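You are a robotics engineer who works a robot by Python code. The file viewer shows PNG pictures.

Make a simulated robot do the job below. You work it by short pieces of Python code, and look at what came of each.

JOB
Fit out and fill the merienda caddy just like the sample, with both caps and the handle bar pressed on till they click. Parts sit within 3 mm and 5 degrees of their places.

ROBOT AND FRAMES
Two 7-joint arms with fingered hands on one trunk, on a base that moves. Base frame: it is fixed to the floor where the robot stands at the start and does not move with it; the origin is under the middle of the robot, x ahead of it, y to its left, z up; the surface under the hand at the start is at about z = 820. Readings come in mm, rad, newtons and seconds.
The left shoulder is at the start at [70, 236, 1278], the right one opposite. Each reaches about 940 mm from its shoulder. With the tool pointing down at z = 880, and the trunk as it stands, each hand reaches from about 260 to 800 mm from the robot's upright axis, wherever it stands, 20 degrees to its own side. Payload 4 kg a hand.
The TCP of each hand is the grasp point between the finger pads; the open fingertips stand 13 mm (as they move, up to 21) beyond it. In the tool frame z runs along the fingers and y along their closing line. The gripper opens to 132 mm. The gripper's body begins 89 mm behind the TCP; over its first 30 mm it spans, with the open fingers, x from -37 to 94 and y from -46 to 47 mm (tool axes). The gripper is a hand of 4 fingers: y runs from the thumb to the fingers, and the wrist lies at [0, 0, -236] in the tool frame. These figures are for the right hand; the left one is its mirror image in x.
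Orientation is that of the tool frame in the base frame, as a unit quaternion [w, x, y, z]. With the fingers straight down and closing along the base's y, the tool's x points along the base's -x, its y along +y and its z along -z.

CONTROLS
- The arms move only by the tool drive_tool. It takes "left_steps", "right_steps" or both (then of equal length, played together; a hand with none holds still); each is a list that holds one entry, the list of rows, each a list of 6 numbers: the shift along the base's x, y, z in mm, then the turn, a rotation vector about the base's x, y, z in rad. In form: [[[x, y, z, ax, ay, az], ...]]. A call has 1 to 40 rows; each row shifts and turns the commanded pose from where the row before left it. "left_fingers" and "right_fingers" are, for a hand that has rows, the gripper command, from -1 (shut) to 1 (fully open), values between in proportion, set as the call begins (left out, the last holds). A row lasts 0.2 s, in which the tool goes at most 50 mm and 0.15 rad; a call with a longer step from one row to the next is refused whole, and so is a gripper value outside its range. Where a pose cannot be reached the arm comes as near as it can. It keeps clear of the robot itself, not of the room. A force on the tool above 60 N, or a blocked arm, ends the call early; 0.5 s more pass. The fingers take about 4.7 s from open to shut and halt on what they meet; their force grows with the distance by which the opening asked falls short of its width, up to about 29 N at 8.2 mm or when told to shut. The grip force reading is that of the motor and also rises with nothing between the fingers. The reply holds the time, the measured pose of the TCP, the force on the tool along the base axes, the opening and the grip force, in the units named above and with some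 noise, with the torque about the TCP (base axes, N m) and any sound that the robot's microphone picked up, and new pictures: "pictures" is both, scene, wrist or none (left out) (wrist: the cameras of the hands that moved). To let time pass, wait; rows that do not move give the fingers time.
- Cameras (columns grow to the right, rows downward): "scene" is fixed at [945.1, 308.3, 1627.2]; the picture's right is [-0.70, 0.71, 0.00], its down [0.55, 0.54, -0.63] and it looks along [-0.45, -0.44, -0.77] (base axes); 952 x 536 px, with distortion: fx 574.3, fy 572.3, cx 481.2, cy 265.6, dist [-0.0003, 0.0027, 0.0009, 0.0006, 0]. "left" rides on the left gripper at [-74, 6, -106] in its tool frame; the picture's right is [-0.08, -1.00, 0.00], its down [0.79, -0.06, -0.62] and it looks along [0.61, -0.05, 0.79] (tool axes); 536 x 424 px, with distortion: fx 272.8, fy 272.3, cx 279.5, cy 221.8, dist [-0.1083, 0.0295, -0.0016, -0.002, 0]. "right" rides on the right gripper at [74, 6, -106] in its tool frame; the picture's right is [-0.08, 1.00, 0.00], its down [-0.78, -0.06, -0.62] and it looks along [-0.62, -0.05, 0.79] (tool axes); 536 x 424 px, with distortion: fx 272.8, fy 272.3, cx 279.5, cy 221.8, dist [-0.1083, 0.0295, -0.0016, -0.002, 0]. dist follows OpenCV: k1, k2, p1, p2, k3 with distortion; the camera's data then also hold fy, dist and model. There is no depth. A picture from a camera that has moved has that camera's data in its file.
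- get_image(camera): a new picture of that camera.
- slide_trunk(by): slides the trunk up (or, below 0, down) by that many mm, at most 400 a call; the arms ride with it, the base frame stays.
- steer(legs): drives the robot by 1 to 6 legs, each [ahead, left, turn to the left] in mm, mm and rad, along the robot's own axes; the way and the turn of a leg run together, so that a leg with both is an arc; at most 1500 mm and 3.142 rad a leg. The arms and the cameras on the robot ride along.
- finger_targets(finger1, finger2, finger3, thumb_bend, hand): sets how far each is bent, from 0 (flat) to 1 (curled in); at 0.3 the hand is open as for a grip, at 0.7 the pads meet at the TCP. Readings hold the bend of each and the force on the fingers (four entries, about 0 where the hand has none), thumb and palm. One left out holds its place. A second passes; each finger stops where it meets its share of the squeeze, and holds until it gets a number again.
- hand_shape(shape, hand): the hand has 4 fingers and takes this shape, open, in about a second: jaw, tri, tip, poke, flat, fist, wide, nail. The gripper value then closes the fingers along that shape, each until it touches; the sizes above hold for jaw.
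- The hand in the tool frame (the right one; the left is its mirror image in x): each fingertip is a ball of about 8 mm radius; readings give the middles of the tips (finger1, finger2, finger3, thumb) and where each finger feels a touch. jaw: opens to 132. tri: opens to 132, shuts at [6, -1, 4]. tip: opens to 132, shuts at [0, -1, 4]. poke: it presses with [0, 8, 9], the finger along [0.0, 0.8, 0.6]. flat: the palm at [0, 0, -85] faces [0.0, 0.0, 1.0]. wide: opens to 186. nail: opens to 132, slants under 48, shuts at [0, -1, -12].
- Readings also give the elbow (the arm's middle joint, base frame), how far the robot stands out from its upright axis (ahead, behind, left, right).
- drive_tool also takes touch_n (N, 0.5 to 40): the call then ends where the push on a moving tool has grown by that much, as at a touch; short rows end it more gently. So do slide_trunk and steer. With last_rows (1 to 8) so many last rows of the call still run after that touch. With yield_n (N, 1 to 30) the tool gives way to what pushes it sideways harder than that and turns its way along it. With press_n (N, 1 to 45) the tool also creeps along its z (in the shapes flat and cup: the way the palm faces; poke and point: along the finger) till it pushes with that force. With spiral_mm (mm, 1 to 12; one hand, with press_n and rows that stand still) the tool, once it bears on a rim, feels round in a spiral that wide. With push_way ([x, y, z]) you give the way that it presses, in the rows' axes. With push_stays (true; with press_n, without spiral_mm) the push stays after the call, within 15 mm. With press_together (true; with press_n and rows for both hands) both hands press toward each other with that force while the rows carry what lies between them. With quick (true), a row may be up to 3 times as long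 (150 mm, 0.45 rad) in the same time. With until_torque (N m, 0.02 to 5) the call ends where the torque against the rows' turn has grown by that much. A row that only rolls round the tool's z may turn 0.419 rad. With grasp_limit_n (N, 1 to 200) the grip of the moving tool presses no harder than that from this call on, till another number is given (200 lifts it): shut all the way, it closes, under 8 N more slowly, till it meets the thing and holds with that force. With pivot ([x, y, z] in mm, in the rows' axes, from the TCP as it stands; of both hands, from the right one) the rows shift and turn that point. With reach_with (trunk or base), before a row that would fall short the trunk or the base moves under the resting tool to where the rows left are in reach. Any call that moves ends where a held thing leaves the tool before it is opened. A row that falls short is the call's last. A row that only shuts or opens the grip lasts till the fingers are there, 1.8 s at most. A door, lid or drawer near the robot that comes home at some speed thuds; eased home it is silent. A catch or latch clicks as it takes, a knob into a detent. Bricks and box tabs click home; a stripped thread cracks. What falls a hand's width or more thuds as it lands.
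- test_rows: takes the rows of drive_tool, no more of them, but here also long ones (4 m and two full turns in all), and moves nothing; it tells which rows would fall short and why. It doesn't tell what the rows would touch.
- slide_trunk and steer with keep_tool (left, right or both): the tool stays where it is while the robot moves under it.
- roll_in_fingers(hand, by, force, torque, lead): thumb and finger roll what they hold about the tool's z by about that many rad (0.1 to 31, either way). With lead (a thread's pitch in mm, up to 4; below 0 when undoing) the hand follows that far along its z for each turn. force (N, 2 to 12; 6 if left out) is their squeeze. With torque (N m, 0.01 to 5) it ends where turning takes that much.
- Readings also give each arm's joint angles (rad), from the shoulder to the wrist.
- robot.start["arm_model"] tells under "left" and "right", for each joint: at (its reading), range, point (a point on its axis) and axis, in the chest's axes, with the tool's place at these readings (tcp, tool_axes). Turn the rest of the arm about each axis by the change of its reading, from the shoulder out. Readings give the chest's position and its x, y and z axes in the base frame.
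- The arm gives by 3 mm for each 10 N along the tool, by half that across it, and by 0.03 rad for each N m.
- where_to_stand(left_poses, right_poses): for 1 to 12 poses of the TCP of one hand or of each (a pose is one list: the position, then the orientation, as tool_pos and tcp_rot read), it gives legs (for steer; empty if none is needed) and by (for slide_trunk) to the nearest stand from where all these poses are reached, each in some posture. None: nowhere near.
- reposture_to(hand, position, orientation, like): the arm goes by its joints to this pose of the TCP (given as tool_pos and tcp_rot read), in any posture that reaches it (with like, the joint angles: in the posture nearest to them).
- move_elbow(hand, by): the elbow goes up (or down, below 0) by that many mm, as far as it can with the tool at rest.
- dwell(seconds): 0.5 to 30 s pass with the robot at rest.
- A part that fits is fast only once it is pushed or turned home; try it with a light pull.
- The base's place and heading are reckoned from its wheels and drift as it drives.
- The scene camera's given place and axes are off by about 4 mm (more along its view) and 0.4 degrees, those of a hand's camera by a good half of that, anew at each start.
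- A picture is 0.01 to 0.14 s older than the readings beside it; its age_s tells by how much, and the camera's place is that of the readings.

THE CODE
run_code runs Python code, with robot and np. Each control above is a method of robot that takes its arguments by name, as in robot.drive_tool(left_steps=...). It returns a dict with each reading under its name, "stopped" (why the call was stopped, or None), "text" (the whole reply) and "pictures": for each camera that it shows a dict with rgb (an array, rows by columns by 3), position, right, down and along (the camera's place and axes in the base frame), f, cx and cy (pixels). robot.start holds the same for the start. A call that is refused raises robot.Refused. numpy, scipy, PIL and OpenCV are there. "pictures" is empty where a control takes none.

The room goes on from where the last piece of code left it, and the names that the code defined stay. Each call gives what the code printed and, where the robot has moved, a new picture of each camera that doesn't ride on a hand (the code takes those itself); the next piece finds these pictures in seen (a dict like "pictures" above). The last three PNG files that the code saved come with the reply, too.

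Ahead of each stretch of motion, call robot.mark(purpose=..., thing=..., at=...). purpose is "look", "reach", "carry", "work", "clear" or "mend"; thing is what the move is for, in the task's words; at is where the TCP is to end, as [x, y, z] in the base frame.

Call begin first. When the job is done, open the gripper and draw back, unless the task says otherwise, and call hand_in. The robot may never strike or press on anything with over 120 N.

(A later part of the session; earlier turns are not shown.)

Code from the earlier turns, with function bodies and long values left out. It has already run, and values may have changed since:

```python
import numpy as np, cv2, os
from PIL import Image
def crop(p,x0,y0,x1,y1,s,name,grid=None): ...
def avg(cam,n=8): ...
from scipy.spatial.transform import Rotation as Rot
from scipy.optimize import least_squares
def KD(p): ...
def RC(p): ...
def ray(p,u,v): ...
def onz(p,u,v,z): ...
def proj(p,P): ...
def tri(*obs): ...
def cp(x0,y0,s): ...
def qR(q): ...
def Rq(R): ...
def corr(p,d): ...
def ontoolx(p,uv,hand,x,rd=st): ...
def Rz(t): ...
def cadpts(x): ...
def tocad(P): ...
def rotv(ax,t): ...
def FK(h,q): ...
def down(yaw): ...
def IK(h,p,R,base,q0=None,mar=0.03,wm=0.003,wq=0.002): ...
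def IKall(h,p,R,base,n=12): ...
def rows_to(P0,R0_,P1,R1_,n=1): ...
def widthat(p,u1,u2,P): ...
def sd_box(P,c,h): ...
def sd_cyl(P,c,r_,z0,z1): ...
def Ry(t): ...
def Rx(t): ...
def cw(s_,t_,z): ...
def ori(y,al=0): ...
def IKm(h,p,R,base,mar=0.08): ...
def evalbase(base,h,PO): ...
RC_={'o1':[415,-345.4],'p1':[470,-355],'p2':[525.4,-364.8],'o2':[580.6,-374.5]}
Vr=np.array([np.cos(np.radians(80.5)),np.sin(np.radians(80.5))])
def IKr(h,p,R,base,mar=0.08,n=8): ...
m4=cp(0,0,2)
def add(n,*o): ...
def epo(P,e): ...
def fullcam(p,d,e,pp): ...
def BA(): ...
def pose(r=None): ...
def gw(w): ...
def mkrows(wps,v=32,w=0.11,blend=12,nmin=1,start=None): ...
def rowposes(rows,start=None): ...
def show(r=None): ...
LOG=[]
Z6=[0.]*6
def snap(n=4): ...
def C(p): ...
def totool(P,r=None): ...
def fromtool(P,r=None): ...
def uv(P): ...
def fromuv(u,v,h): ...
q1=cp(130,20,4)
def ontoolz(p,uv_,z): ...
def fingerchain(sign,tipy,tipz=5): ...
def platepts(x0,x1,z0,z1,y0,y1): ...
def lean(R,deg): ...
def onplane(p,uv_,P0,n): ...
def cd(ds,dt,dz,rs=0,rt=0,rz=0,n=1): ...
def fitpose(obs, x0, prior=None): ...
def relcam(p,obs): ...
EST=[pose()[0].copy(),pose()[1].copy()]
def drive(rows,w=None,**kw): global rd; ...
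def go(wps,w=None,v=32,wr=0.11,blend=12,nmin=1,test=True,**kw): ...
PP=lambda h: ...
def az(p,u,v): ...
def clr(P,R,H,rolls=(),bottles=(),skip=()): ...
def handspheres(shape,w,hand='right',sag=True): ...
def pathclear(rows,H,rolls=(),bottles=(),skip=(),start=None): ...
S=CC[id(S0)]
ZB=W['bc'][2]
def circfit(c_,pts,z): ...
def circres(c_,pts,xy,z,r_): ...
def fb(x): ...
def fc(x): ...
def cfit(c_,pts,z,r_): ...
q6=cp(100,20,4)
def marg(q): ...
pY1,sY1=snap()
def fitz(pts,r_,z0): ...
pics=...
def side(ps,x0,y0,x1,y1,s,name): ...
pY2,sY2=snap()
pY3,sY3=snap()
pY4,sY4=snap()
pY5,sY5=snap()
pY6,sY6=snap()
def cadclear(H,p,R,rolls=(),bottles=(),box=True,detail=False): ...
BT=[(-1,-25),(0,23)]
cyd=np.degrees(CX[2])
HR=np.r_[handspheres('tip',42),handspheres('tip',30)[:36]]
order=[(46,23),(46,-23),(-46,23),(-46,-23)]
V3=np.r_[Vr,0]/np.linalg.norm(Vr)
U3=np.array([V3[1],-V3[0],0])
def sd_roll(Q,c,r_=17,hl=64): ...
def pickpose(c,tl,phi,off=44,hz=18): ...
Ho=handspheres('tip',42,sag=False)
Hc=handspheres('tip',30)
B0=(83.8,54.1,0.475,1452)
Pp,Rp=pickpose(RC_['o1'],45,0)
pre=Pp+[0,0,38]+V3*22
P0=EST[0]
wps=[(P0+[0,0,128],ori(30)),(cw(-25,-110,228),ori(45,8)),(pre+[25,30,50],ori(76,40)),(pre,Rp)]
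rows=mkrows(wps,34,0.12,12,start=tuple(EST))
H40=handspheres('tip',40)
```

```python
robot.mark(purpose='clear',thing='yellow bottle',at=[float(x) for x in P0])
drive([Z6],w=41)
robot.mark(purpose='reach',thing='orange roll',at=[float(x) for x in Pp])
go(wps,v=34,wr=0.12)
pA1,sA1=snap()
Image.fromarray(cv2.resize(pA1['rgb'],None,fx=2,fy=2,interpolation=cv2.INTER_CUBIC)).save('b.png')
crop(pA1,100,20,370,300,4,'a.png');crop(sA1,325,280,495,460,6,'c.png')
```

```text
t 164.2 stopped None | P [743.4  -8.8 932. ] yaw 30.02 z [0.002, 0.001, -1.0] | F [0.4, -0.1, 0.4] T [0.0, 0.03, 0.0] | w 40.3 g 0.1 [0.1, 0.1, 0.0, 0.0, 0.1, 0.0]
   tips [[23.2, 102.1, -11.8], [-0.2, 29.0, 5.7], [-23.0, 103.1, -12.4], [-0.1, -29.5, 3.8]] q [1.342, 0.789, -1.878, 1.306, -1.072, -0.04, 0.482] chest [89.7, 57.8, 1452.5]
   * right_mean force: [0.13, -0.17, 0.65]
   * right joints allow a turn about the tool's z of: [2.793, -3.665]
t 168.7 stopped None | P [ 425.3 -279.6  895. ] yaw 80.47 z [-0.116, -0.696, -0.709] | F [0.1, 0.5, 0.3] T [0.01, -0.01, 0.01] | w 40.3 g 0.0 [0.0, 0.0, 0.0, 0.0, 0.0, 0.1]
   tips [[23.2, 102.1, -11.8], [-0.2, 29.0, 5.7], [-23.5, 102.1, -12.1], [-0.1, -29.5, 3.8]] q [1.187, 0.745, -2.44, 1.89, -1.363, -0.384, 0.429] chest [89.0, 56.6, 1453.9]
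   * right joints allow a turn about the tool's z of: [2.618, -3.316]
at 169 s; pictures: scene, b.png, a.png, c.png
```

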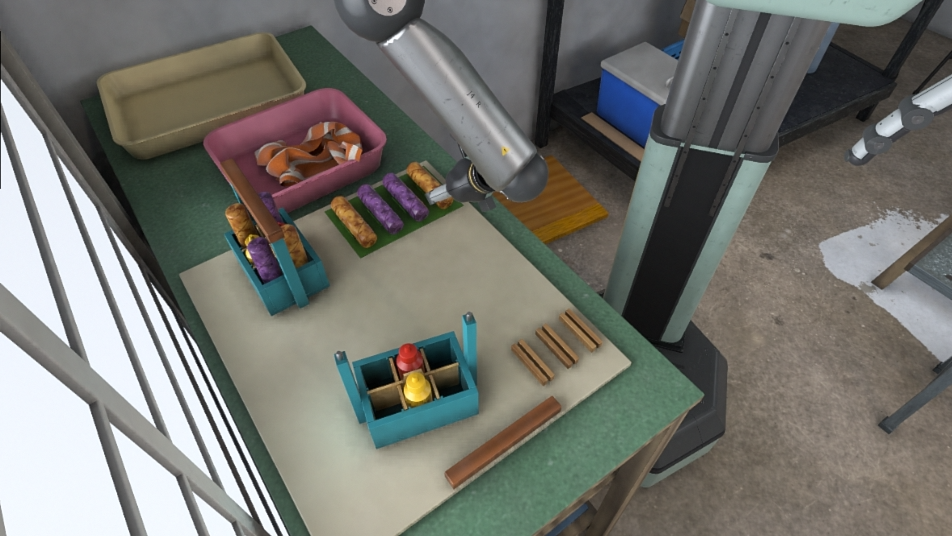

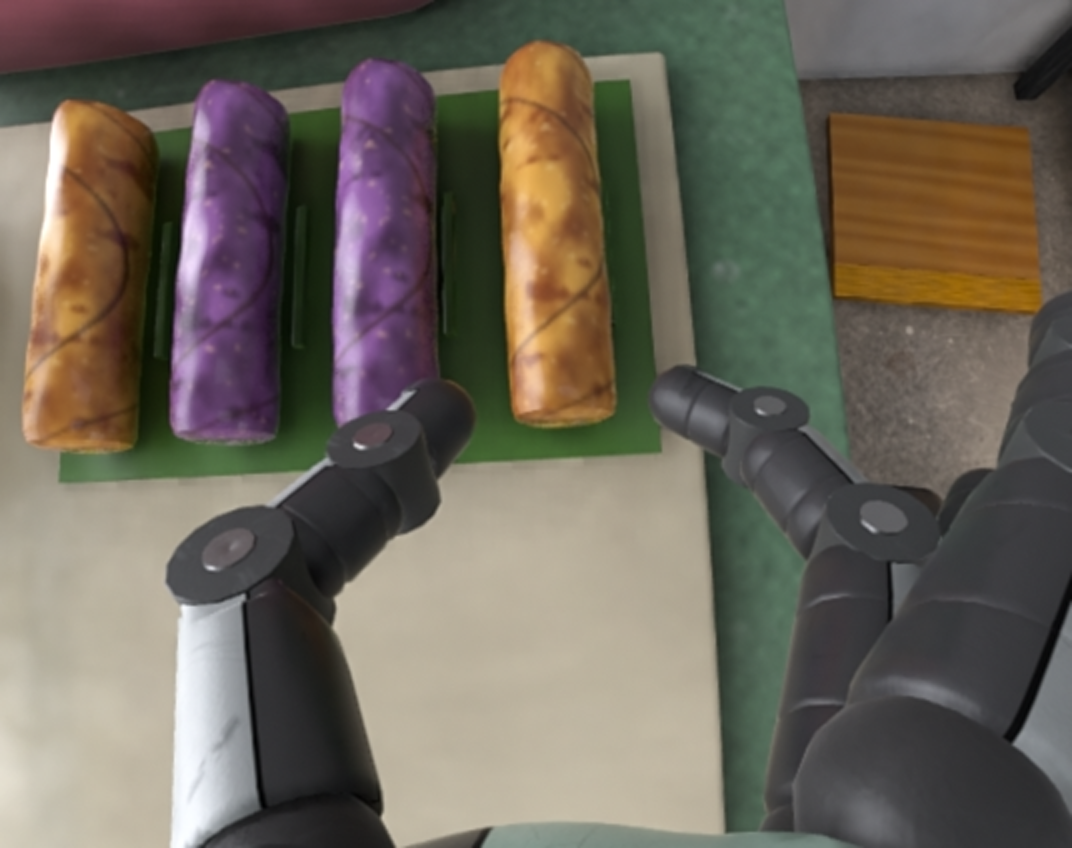

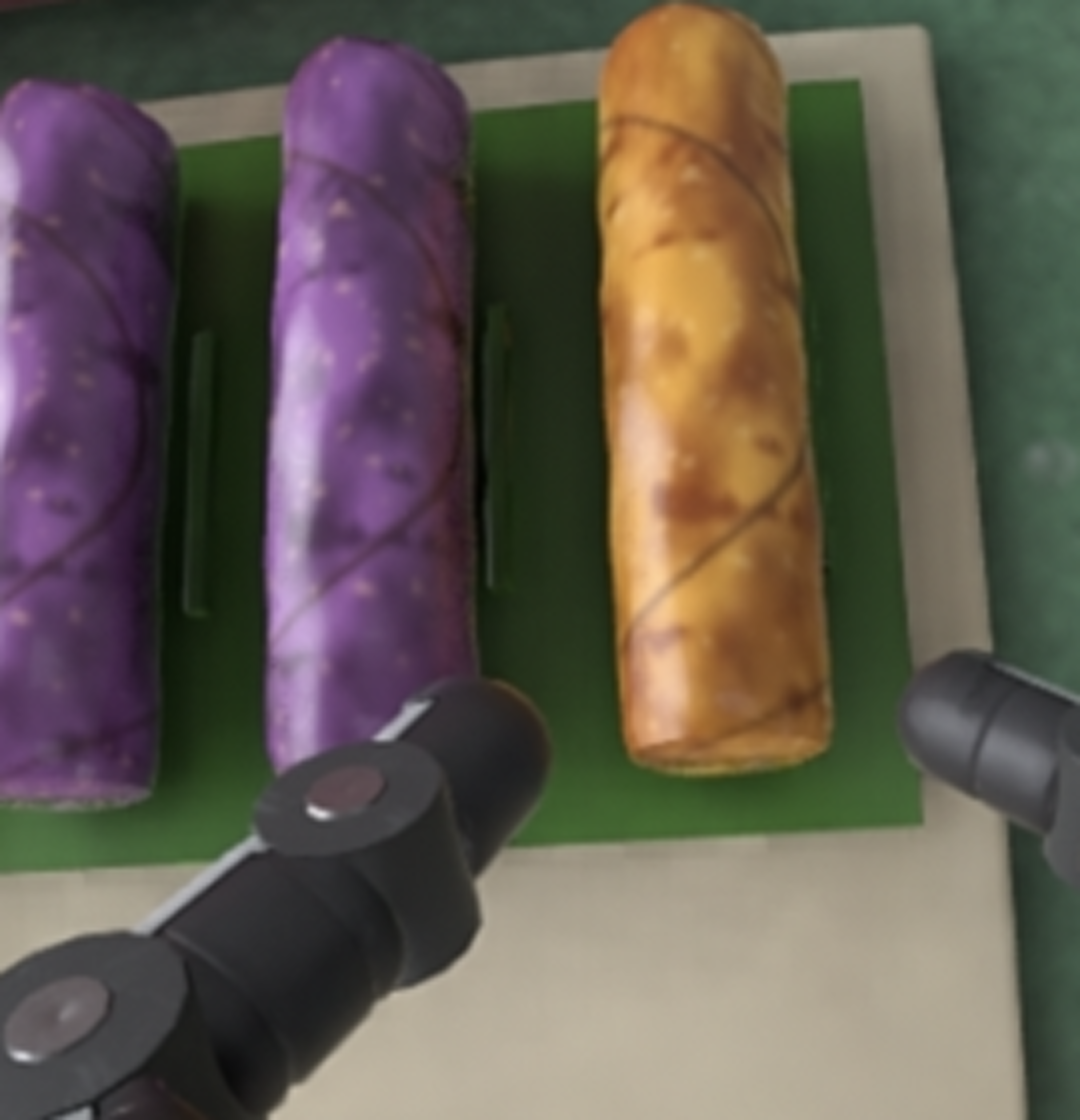

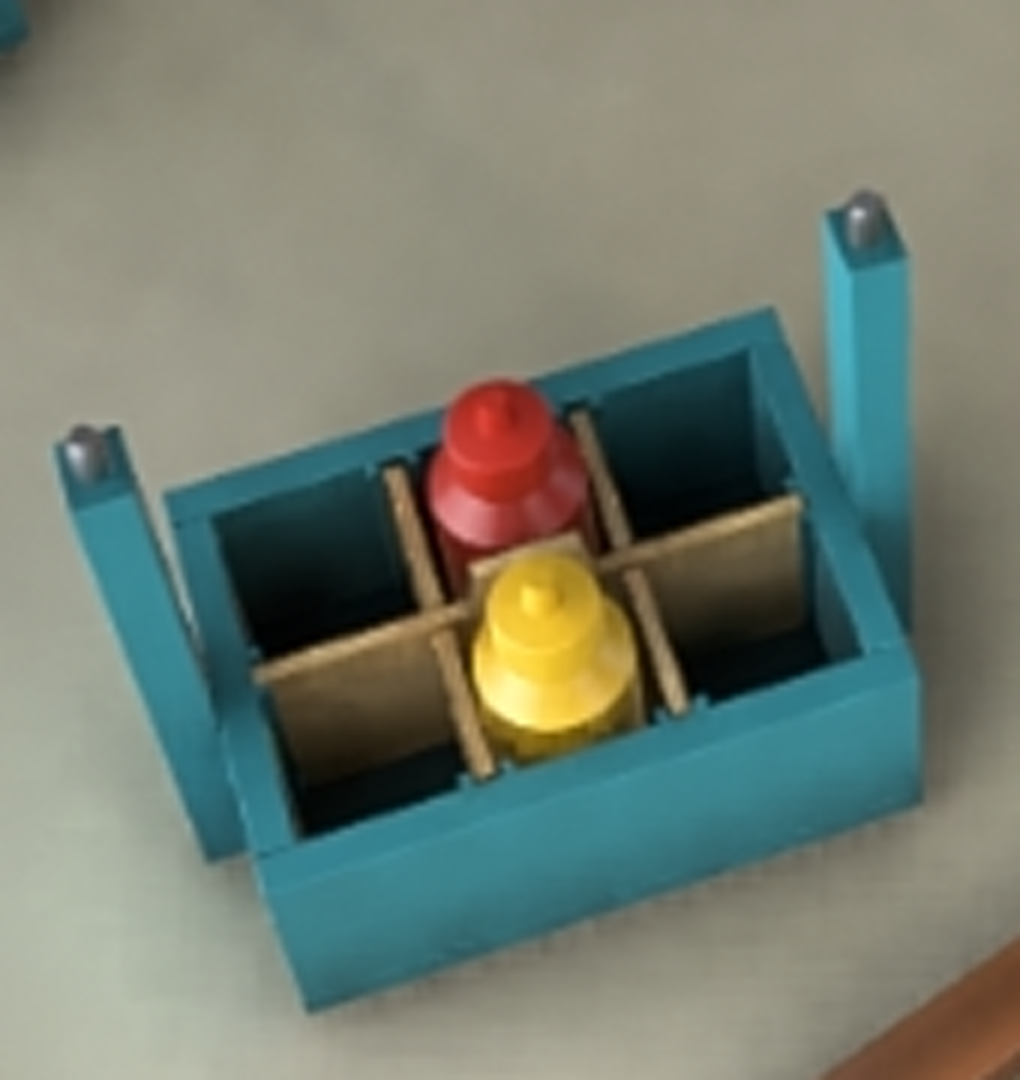

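```python
raw=[globals()[k] for t,k in pics if k.startswith('R')]+[pY1,pY2,pY3,pY4,pY5,pY6,pA1]
A_=np.array([totool(C(p)['position'],p['rd']) for p in raw]);CT=A_.mean(0);print(CT,A_.std(0))
RT=Rot.from_matrix([pose(p['rd'])[1].T@RC(C(p)).T for p in raw]).mean().as_matrix()
def campose(c):
    R=RC(c).T@RT.T;return np.array(c['position'])-R@CT,R
c_=C(pA1);Pc,Rc=campose(c_);print(Pc,EST[0])
def ray(c,q): 
    d=onz(c,*q,0)-c['position'];return d/np.linalg.norm(d)
def cylres(c,pts,p0,ax,r_):
    o=[]
    for q in pts:
        n=np.cross(ray(c,q),ax);o.append(abs((np.array(c['position'])-p0)@n)/np.linalg.norm(n)-r_)
    return np.array(o)
E={'o1':[q6(*q) for q in [(601,90),(599,200),(601,320),(608,450),(612,580),(621,730),(785,90),(792,200),(803,320),(810,450),(824,580),(832,710)]],
   'p1':[q6(*q) for q in [(284,120),(276,260),(268,420),(264,560),(266,720),(470,120),(473,260),(474,420),(476,560),(478,660)]],
   'p2':[m4(*q) for q in [(192,120),(184,200),(176,280),(171,360),(170,420),(290,130),(287,200),(282,280),(281,360),(280,420)]],
   'o2':[m4(*q) for q in [(51,130),(43,210),(33,290),(26,370),(22,425),(158,160),(153,230),(146,300),(140,380),(137,435)]]}
ends={'o1':(q6(730,760),q6(690,3)),'p1':(None,q6(370,38)),'p2':(m4(225,441),m4(235,83)),'o2':(m4(80,450),m4(100,103))}
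for k,pts in E.items():
    f=lambda x:cylres(c_,pts,np.r_[RC_[k],ZB+18]+U3*x[0],Rz(x[1])@V3,x[2])
    s=least_squares(f,[0,0,17]);c0=np.r_[RC_[k],ZB+18]
    print(k,'du %.1f yaw %.1f r %.1f'%(s.x[0],np.degrees(s.x[1]),s.x[2]),'near end',None if ends[k][0] is None else round((onz(c_,*ends[k][0],ZB+18)-c0)@V3,1),'far',round((onz(c_,*ends[k][1],ZB+32)-c0)@V3,1))
```

```text
[  73.43    4.59 -102.74] [0.97 1.03 0.91]
[ 425.36 -278.35  893.7 ] [ 425.35 -279.43  893.92]
Traceback (most recent call last):
  File "code115", line 21, in <lambda>
    f=lambda x:cylres(c_,pts,np.r_[RC_[k],ZB+18]+U3*x[0],Rz(x[1])@V3,x[2])
               ~~~~~~^^^^^^^^^^^^^^^^^^^^^^^^^^^^^^^^^^^^^^^^^^^^^^^^^^^^^
  File "code115", line 13, in cylres
    n=np.cross(ray(c,q),ax);o.append(abs((np.array(c['position'])-p0)@n)/np.linalg.norm(n)-r_)
               ~~~^^^^^
  File "code115", line 9, in ray
    d=onz(c,*q,0)-c['position'];return d/np.linalg.norm(d)
      ~~~^^^^^^^^
  File "code3", line 15, in onz
    o,d=ray(p,u,v); return o+d*(z-o[2])/d[2]
        ~~~^^^^^^^
TypeError: ray() takes 2 positional arguments but 3 were given
at 169 s; pictures: none, as the robot has not moved
```

```python
import linecache,ast
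src=''.join(linecache.getlines('code3'))
for n in ast.parse(src).body:
    if isinstance(n,ast.FunctionDef) and n.name=='ray': s_=ast.get_source_segment(src,n);print(s_);exec(s_,globals())
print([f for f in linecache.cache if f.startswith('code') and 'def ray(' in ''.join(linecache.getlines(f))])
def cylres(c,pts,p0,ax,r_):
    o=[]
    for q in pts:
        n=np.cross(ray(c,*q)[1],ax);o.append(abs((np.array(c['position'])-p0)@n)/np.linalg.norm(n)-r_)
    return np.array(o)
for k,pts in E.items():
    f=lambda x:cylres(c_,pts,np.r_[RC_[k],ZB+18]+U3*x[0],Rz(x[1])@V3,x[2])
    s=least_squares(f,[0,0,17]);c0=np.r_[RC_[k],ZB+18]
    print(k,'du %.1f yaw %.1f r %.1f'%(s.x[0],np.degrees(s.x[1]),s.x[2]),'near end',None if ends[k][0] is None else round((onz(c_,*ends[k][0],ZB+18)-c0)@V3,1),'far',round((onz(c_,*ends[k][1],ZB+32)-c0)@V3,1))
# fingertip inner edges in the tool frame
for q,z in ((q6(552,745),3.8),(q6(898,715),5.7)):
    o,d=ray(c_,*q);o=(o-Pc)@Rc;d=d@Rc;print(o+d*(z-o[2])/d[2])
```

```text
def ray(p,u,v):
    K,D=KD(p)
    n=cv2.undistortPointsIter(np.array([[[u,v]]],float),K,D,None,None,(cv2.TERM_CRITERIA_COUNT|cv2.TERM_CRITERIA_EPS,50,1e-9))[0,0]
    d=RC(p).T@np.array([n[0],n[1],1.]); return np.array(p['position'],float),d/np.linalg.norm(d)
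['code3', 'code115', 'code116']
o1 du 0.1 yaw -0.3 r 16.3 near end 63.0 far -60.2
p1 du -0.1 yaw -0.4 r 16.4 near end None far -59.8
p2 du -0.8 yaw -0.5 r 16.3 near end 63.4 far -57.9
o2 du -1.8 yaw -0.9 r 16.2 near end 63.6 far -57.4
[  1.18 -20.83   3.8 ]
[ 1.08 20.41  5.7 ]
at 169 s; pictures: none, as the robot has not moved
```

```python
def pickpose(c,tl,phi=0,off=46,hz=18,dy=-2.0):
    R=Rot.from_rotvec(V3*np.radians(phi)).as_matrix()@ori(80.2,tl)
    return np.r_[c,ZB+hz]+off*V3-R@[0,dy,4.7],R
Pp,Rp=pickpose(RC_['o1'],45)
EST[0]=(EST[0]+Pc)/2
go([(Pp,Rp)],v=10,touch_n=3)
pA2,sA2=snap()
crop(pA2,130,20,400,300,4,'a.png');crop(sA2,380,140,480,240,9,'b.png')
print(campose(C(pA2))[0],Pp)
```

```text
t 171.0 stopped None | P [ 419.7 -299.1  857. ] yaw 79.96 z [-0.124, -0.695, -0.708] | F [0.1, 0.1, -0.2] T [0.02, -0.02, 0.01] | w 40.3 g 0.0 [0.0, 0.0, 0.0, 0.0, 0.2, 0.0]
   tips [[23.2, 102.1, -11.8], [-0.2, 29.0, 5.7], [-23.5, 102.1, -12.1], [-0.1, -29.5, 3.8]] q [1.07, 0.757, -2.4, 1.756, -1.297, -0.428, 0.332] chest [88.9, 56.1, 1453.7]
   * right joints allow a turn about the tool's z of: [2.618, -3.316]
[ 419.32 -300.16  854.19] [ 421.19 -298.42  855.95]
at 171 s; pictures: scene, a.png, b.png
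```

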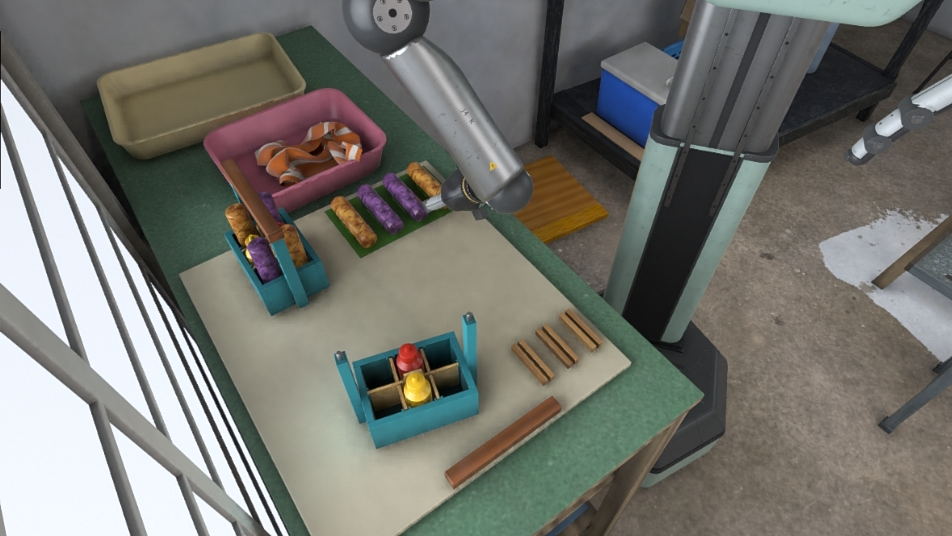

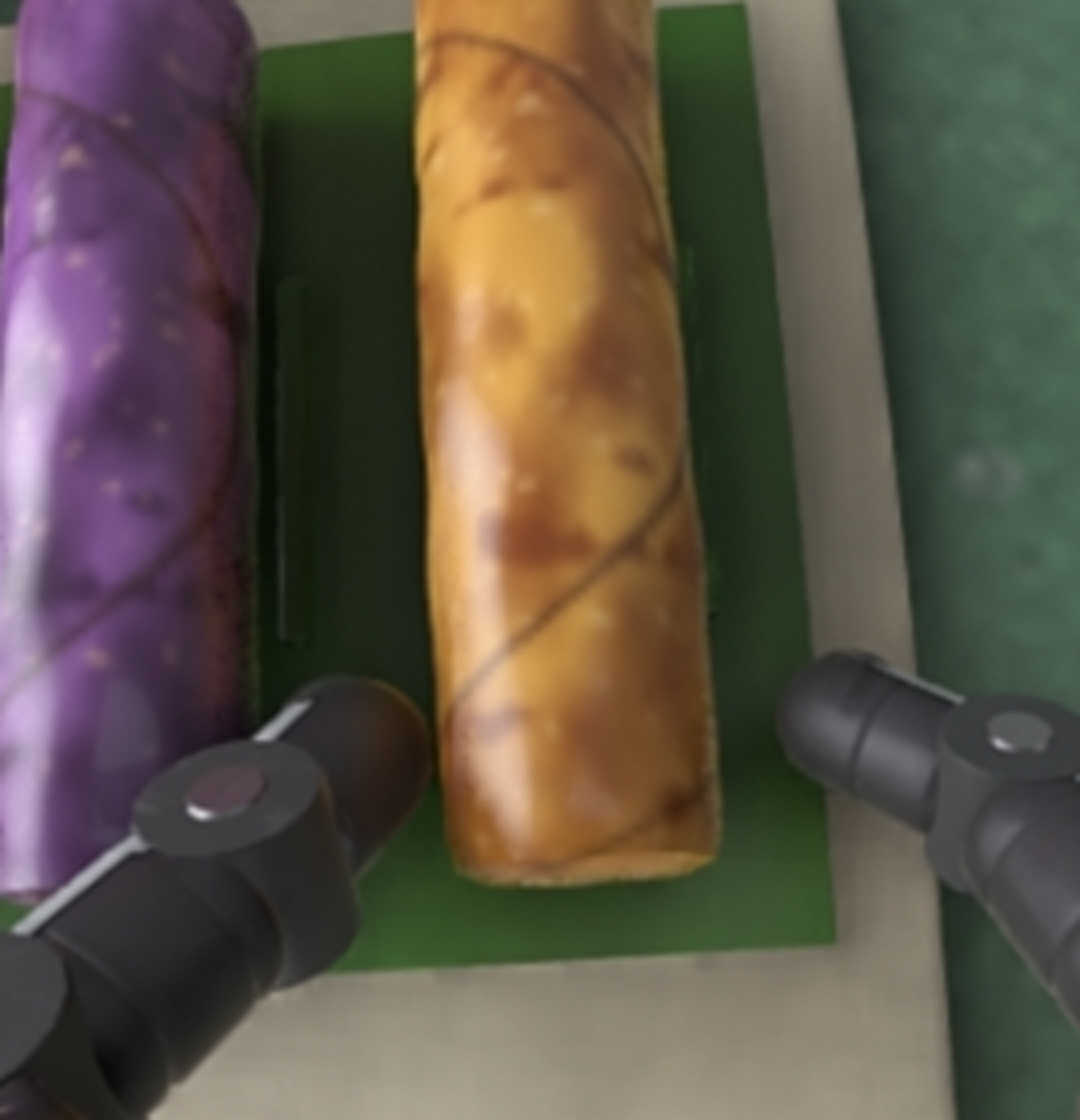

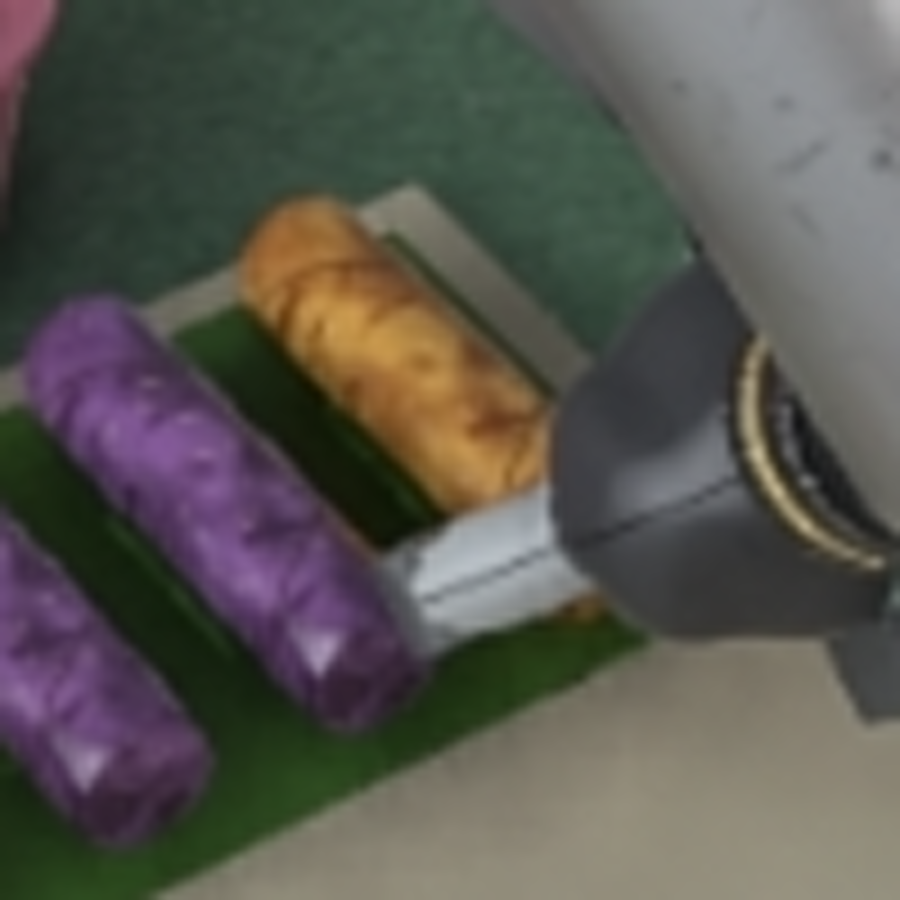

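```python
d=U3*1.3
drive([[*d,0,0,0]]*2+[Z6]*4,w=0,grasp_limit_n=8)
pA3,sA3=snap()
crop(pA3,130,20,400,300,4,'a.png')
```

```text
t 172.6 stopped None | P [ 422.4 -299.   856.7] yaw 79.96 z [-0.124, -0.695, -0.708] | F [0.2, 0.3, 0.6] T [-0.01, 0.0, 0.01] | w 29.8 g 7.7 [0.1, 6.6, 0.0, 0.1, 6.6, 0.0]
   tips [[22.8, 89.6, -2.2], [0.1, 22.2, 4.9], [-22.8, 87.7, 1.1], [-0.3, -23.7, 3.3]] q [1.075, 0.761, -2.402, 1.752, -1.295, -0.428, 0.323] chest [89.0, 56.3, 1453.7]
   * right_mean force: [0.0, -0.44, -0.19]
   * right_touch: [-, [-0.1, 15.9, 5.4], -, [-0.6, -15.9, 3.8]]
   * right joints allow a turn about the tool's z of: [2.618, -3.316]
at 173 s; pictures: scene, a.png
```

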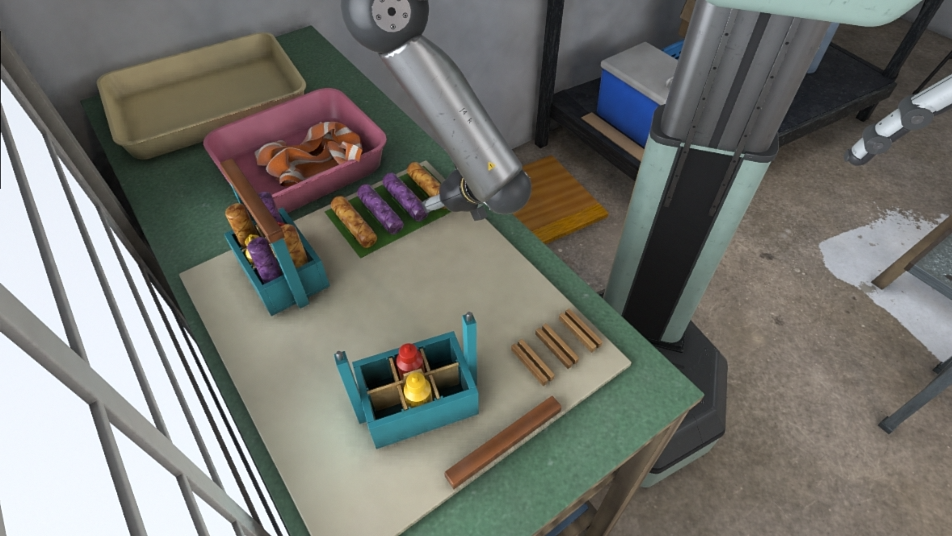

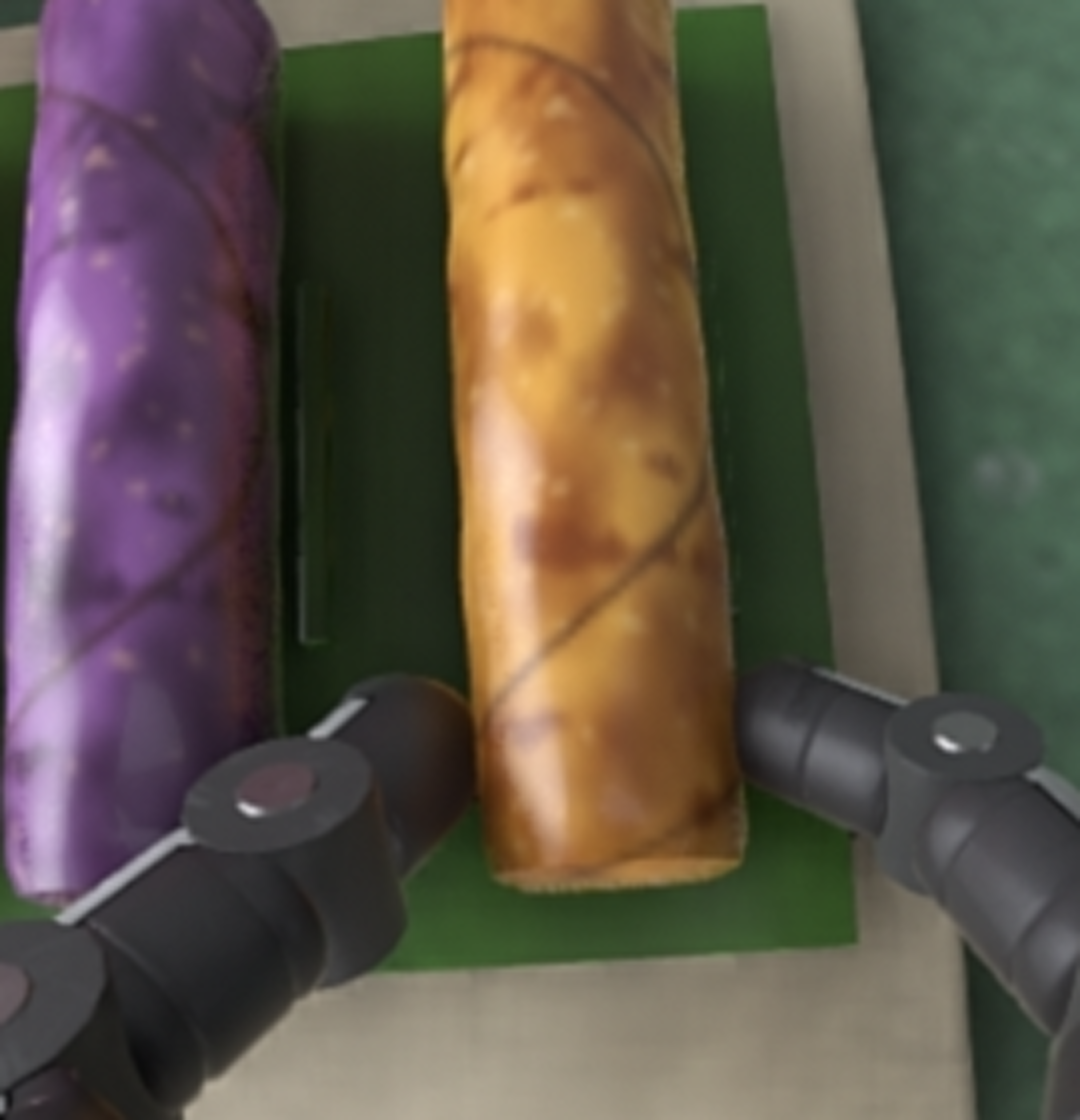

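```python
robot.mark(purpose='carry',thing='orange roll',at=[float(x) for x in cw(46,23,124)])
P0=EST[0].copy()
go([(P0+[0,0,45]-V3*4,ori(80.2,36)),(P0+[0,0,125]+V3*0+U3*15,ori(80.2,8))],v=20,wr=0.1)
pA4,sA4=snap()
crop(pA4,130,0,400,280,4,'a.png');crop(sA4,360,100,490,240,7,'b.png')
```

```text
t 175.1 stopped None | P [ 438.  -301.9  981. ] yaw 80.00 z [-0.022, -0.138, -0.99] | F [0.9, 0.1, -0.9] T [0.0, 0.02, 0.02] | w 29.8 g 7.7 [0.0, 6.5, 0.1, 0.1, 6.5, 0.0]
   tips [[23.4, 81.7, 3.3], [0.1, 22.2, 4.9], [-22.5, 89.6, -0.7], [-0.3, -23.7, 3.3]] q [1.304, 1.89, -2.091, 2.311, -1.019, -0.508, -0.623] chest [87.8, 55.4, 1453.6]
   * right_touch: [-, [-0.8, 16.5, 5.0], -, [-0.7, -16.3, 4.3]]
   * right joints allow a turn about the tool's z of: [3.665, -2.269]
at 175 s; pictures: scene, a.png, b.png
```

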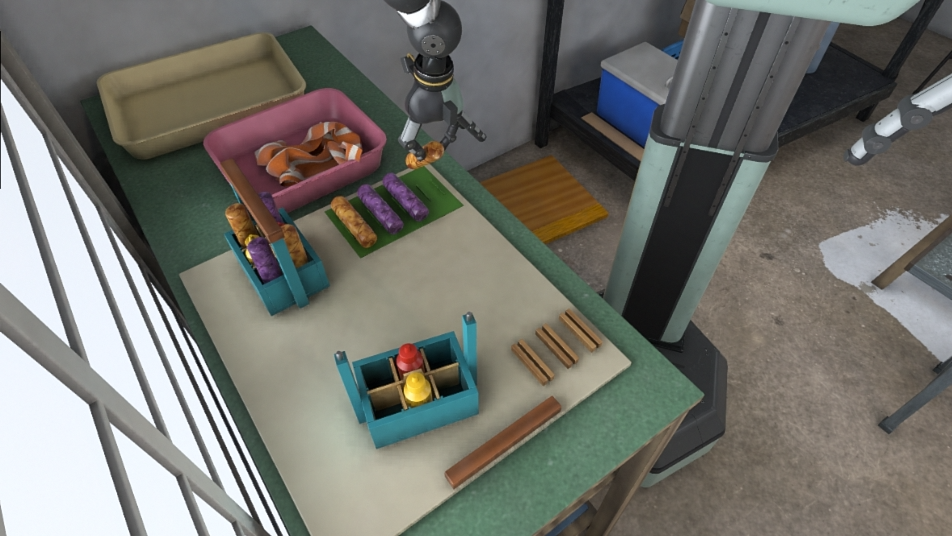

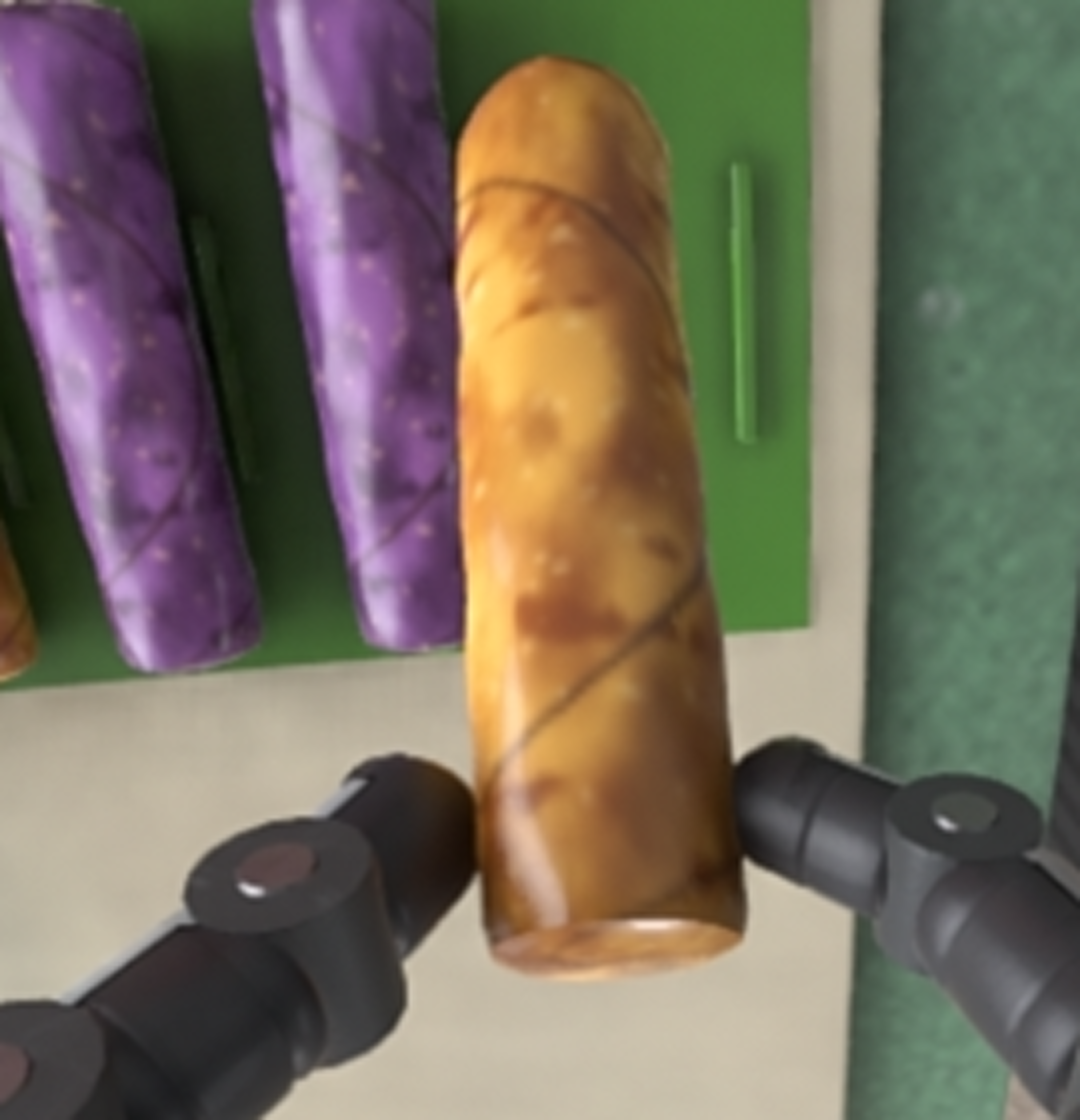

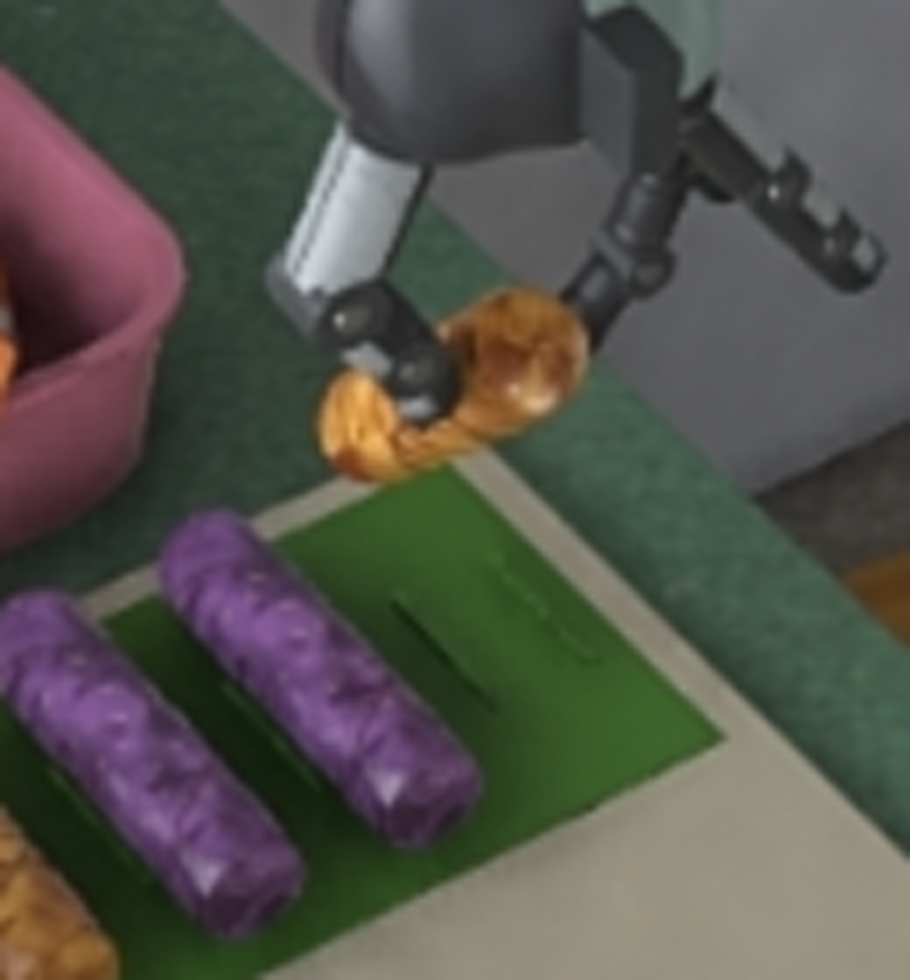

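```python
def toolcam(p):
    c=dict(C(p));c['position']=CT.copy();c['right'],c['down'],c['along']=RT.T;return c
TC=toolcam(pA4);print(RC(TC))
q0=cp(130,0,4)
def hitcyl(c,q,p0,ax,r_):
    o,d=ray(c,*q);o_=o-p0;op=o_-(o_@ax)*ax;dp=d-(d@ax)*ax
    a=dp@dp;b=op@dp;cc=op@op-r_*r_;return o+d*(-b-np.sqrt(max(b*b-a*cc,0)))/a
def axis(al,be): return Ry(np.radians(al))@Rx(np.radians(-be))@[0,0,1.]
G=np.array([0,0,4.5])
sil3=[q1(*q) for q in [(444,20),(444,200),(452,400),(460,560),(474,700),(485,830),(675,20),(693,200),(712,400),(730,560),(738,700),(747,830)]]
s=least_squares(lambda x:cylres(TC,sil3,G+[0,x[0],0],axis(45,x[1]),x[2]),[0,0,16.4]);print(s.x);y3,b3,r3=s.x
F3=[(556,106),(568,212),(556,486),(662,463),(630,622),(532,335)];F4=[(562,233),(572,323),(560,563),(663,545),(629,688),(541,428)]
X3=np.array([hitcyl(TC,q1(*q),G+[0,y3,0],axis(45,b3),r3) for q in F3])-G
def f(x): return np.r_[(proj(TC,X3@Rot.from_rotvec(x[3:]).as_matrix().T+G+x[:3])-[q0(*q) for q in F4]).ravel()/0.4,x[:3]/0.4,x[3]/.02,x[5]/.02]
s=least_squares(f,np.zeros(6));a_=Rot.from_rotvec(s.x[3:]).apply(axis(45,b3));print(s.x[:3],np.degrees(s.x[3:]),'alpha',np.degrees(np.arctan2(a_[0],a_[2])),'beta',np.degrees(a_[1]))
# scene check
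s7=cp(360,100,7)
sil=[s7(*q) for q in [(450,318),(420,478),(470,452),(530,420)]]
P,R=EST
for al in (45,40,35,30): 
    e=P+R@(G+axis(al,0)*108);print(al,(proj(S,e)[0]-[360,100]+.5)*7,(proj(S,P+R@(G-axis(al,0)*17))[0]-[360,100]+.5)*7)
```

```text
[[-0.08  1.   -0.  ]
 [-0.78 -0.06 -0.62]
 [-0.62 -0.05  0.79]]
[ 0.04 -0.7  15.88]
[0.01 0.1  0.05] [ 0.23 -7.67  0.14] alpha 37.333015397728595 beta -0.7795000787786402
45 [351.17 378.62] [534.92 352.95]
40 [365.24 410.75] [532.53 347.31]
35 [380.25 442.37] [529.94 341.74]
30 [396.09 473.32] [527.18 336.28]
at 175 s; pictures: none, as the robot has not moved
```

```python
def rollsph(al,be=0):
    a=axis(al,be);e1=np.cross(a,[0,1,0]);e1/=np.linalg.norm(e1);e2=np.cross(a,e1)
    return np.array([[*(G+a*l),16.5] for l in np.arange(0,93,10)]+[[*(G+a*104+12*(np.cos(t)*e1+np.sin(t)*e2)),4.5] for t in np.arange(0,6.28,.5)])
def placeR(yc,al,be=0): return down(yc+cyd)@(Ry(np.radians(al))@Rx(np.radians(-be))).T
H30=handspheres('tip',30)
al,be=37.3,-0.8
for yc in (150,155,-30,-25):
    R=placeR(yc,al,be);g=lambda s,t,h:cw(s,t,h)-R@G
    mid=(yc+cyd)*0.75+80*.25
    wps=[(g(10,-120,222),ori(mid,-28)),(g(42,-10,215),R),(g(46,22.9,205),R),(g(46,22.9,188),R)]
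    rows=mkrows(wps,32,0.11,10,start=tuple(EST))
    print(yc,len(rows),pathclear(rows,np.r_[H30,rollsph(al)],bottles=BT))
    dn=cd(0,0,-70,n=5);print('  down',pathclear(dn,HR,bottles=BT,start=wps[-1]))
    print('  ',robot.test_rows(right_steps=[rows+dn])['text'][:300])
```

```text
150 17 {'box': 9.1, 'post1': 15.4, 'bot(-1, -25)': 14.6, 'bot(0, 23)': 11.5, 'tab': 20.9}
  down {'box': 28.4, 'post1': 11.2, 'bot(-1, -25)': 17.1, 'bot(0, 23)': 22.8, 'tab': 30.3}
   every row is in reach
right fingertips at the last pose, as now bent (base frame): [[728.0, -91.0, 941.0], [767.0, -41.0, 952.0], [704.0, -66.0, 972.0], [805.0, -16.0, 953.0]]
155 17 {'box': 9.1, 'post1': 15.4, 'bot(-1, -25)': 14.7, 'bot(0, 23)': 11.4, 'tab': 21.0}
  down {'box': 28.6, 'post1': 10.7, 'bot(-1, -25)': 18.3, 'bot(0, 23)': 24.5, 'tab': 31.4}
   every row is in reach
right fingertips at the last pose, as now bent (base frame): [[734.0, -96.0, 941.0], [768.0, -42.0, 952.0], [707.0, -73.0, 972.0], [804.0, -15.0, 953.0]]
-30 27 {'box': 9.1, 'post1': 14.8, 'bot(-1, -25)': 10.0, 'bot(0, 23)': 12.5, 'tab': 23.1}
  down {'box': 39.2, 'post-1': 30.5, 'post1': 30.3, 'bot(-1, -25)': 20.9, 'bot(0, 23)': 22.9, 'tab': 29.9}
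   every row is in reach
right fingertips at the last pose, as now bent (base frame): [[842.0, 34.0, 941.0], [803.0, -16.0, 952.0], [866.0, 9.0, 972.0], [765.0, -40.0, 953.0]]
-25 26 {'box': 9.1, 'post1': 14.9, 'bot(-1, -25)': 10.1, 'bot(0, 23)': 12.5, 'tab': 23.2}
  down {'box': 39.2, 'post-1': 25.2, 'post1': 32.0, 'bot(-1, -25)': 20.9, 'bot(0, 23)': 24.8, 'tab': 31.0}
   every row is in reach
right fingertips at the last pose, as now bent (base frame): [[838.0, 39.0, 941.0], [803.0, -15.0, 952.0], [864.0, 16.0, 972.0], [768.0, -42.0, 953.0]]
at 175 s; pictures: scene
```

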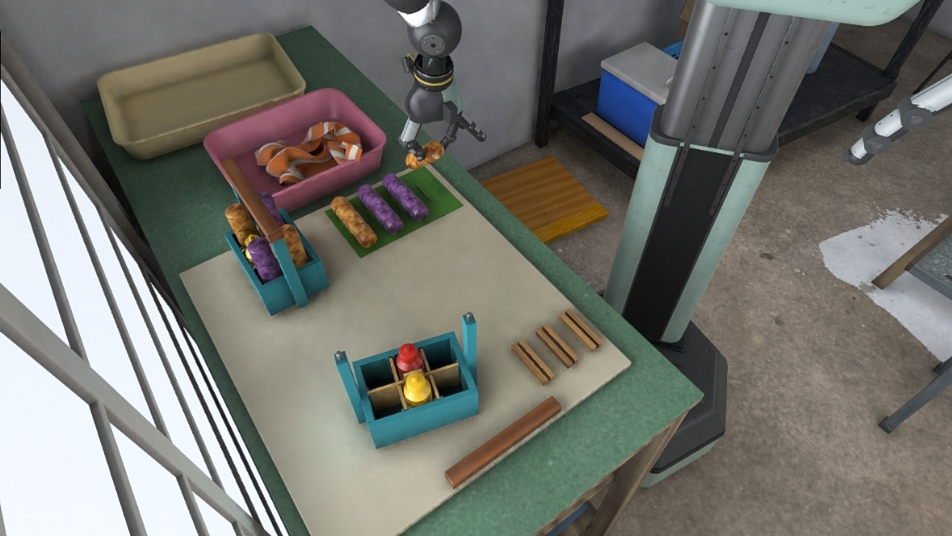

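```python
yc=-28;R=placeR(yc,al,be);g=lambda s,t,h:cw(s,t,h)-R@G
wps=[(g(18,-120,228),ori(-22,-30)),(g(45,-15,222),R),(g(46,22.9,210),R),(g(46,22.9,190),R)]
rows=mkrows(wps,32,0.12,8,start=tuple(EST));print(len(rows),pathclear(rows,np.r_[H30,rollsph(al)],bottles=BT))
go(wps,v=32,wr=0.12,blend=8)
pA5,sA5=snap()
crop(pA5,130,0,400,280,4,'a.png');crop(sA5,305,280,475,460,6,'b.png')
```

```text
25 {'box': 11.1, 'post1': 13.7, 'bot(-1, -25)': 18.9, 'bot(0, 23)': 13.2, 'tab': 23.2}
t 180.6 stopped None | P [ 783.6  -24.6 1030. ] yaw -53.53 z [0.369, -0.479, -0.797] | F [-0.2, 0.6, -0.6] T [-0.02, 0.01, 0.02] | w 29.8 g 7.9 [0.0, 6.6, 0.0, 0.0, 6.5, 0.0]
   tips [[23.4, 81.7, 3.3], [0.1, 22.2, 4.9], [-22.5, 89.6, -0.7], [-0.3, -23.7, 3.3]] q [1.628, 0.454, -2.258, 1.401, -1.393, -0.304, 2.431] chest [89.6, 57.5, 1453.5]
   * right_touch: [-, [-1.2, 15.3, 5.2], -, [-1.0, -15.5, 4.3]]
   * right joints allow a turn about the tool's z of: [0.524, -5.411]
at 181 s; pictures: scene, a.png, b.png
```

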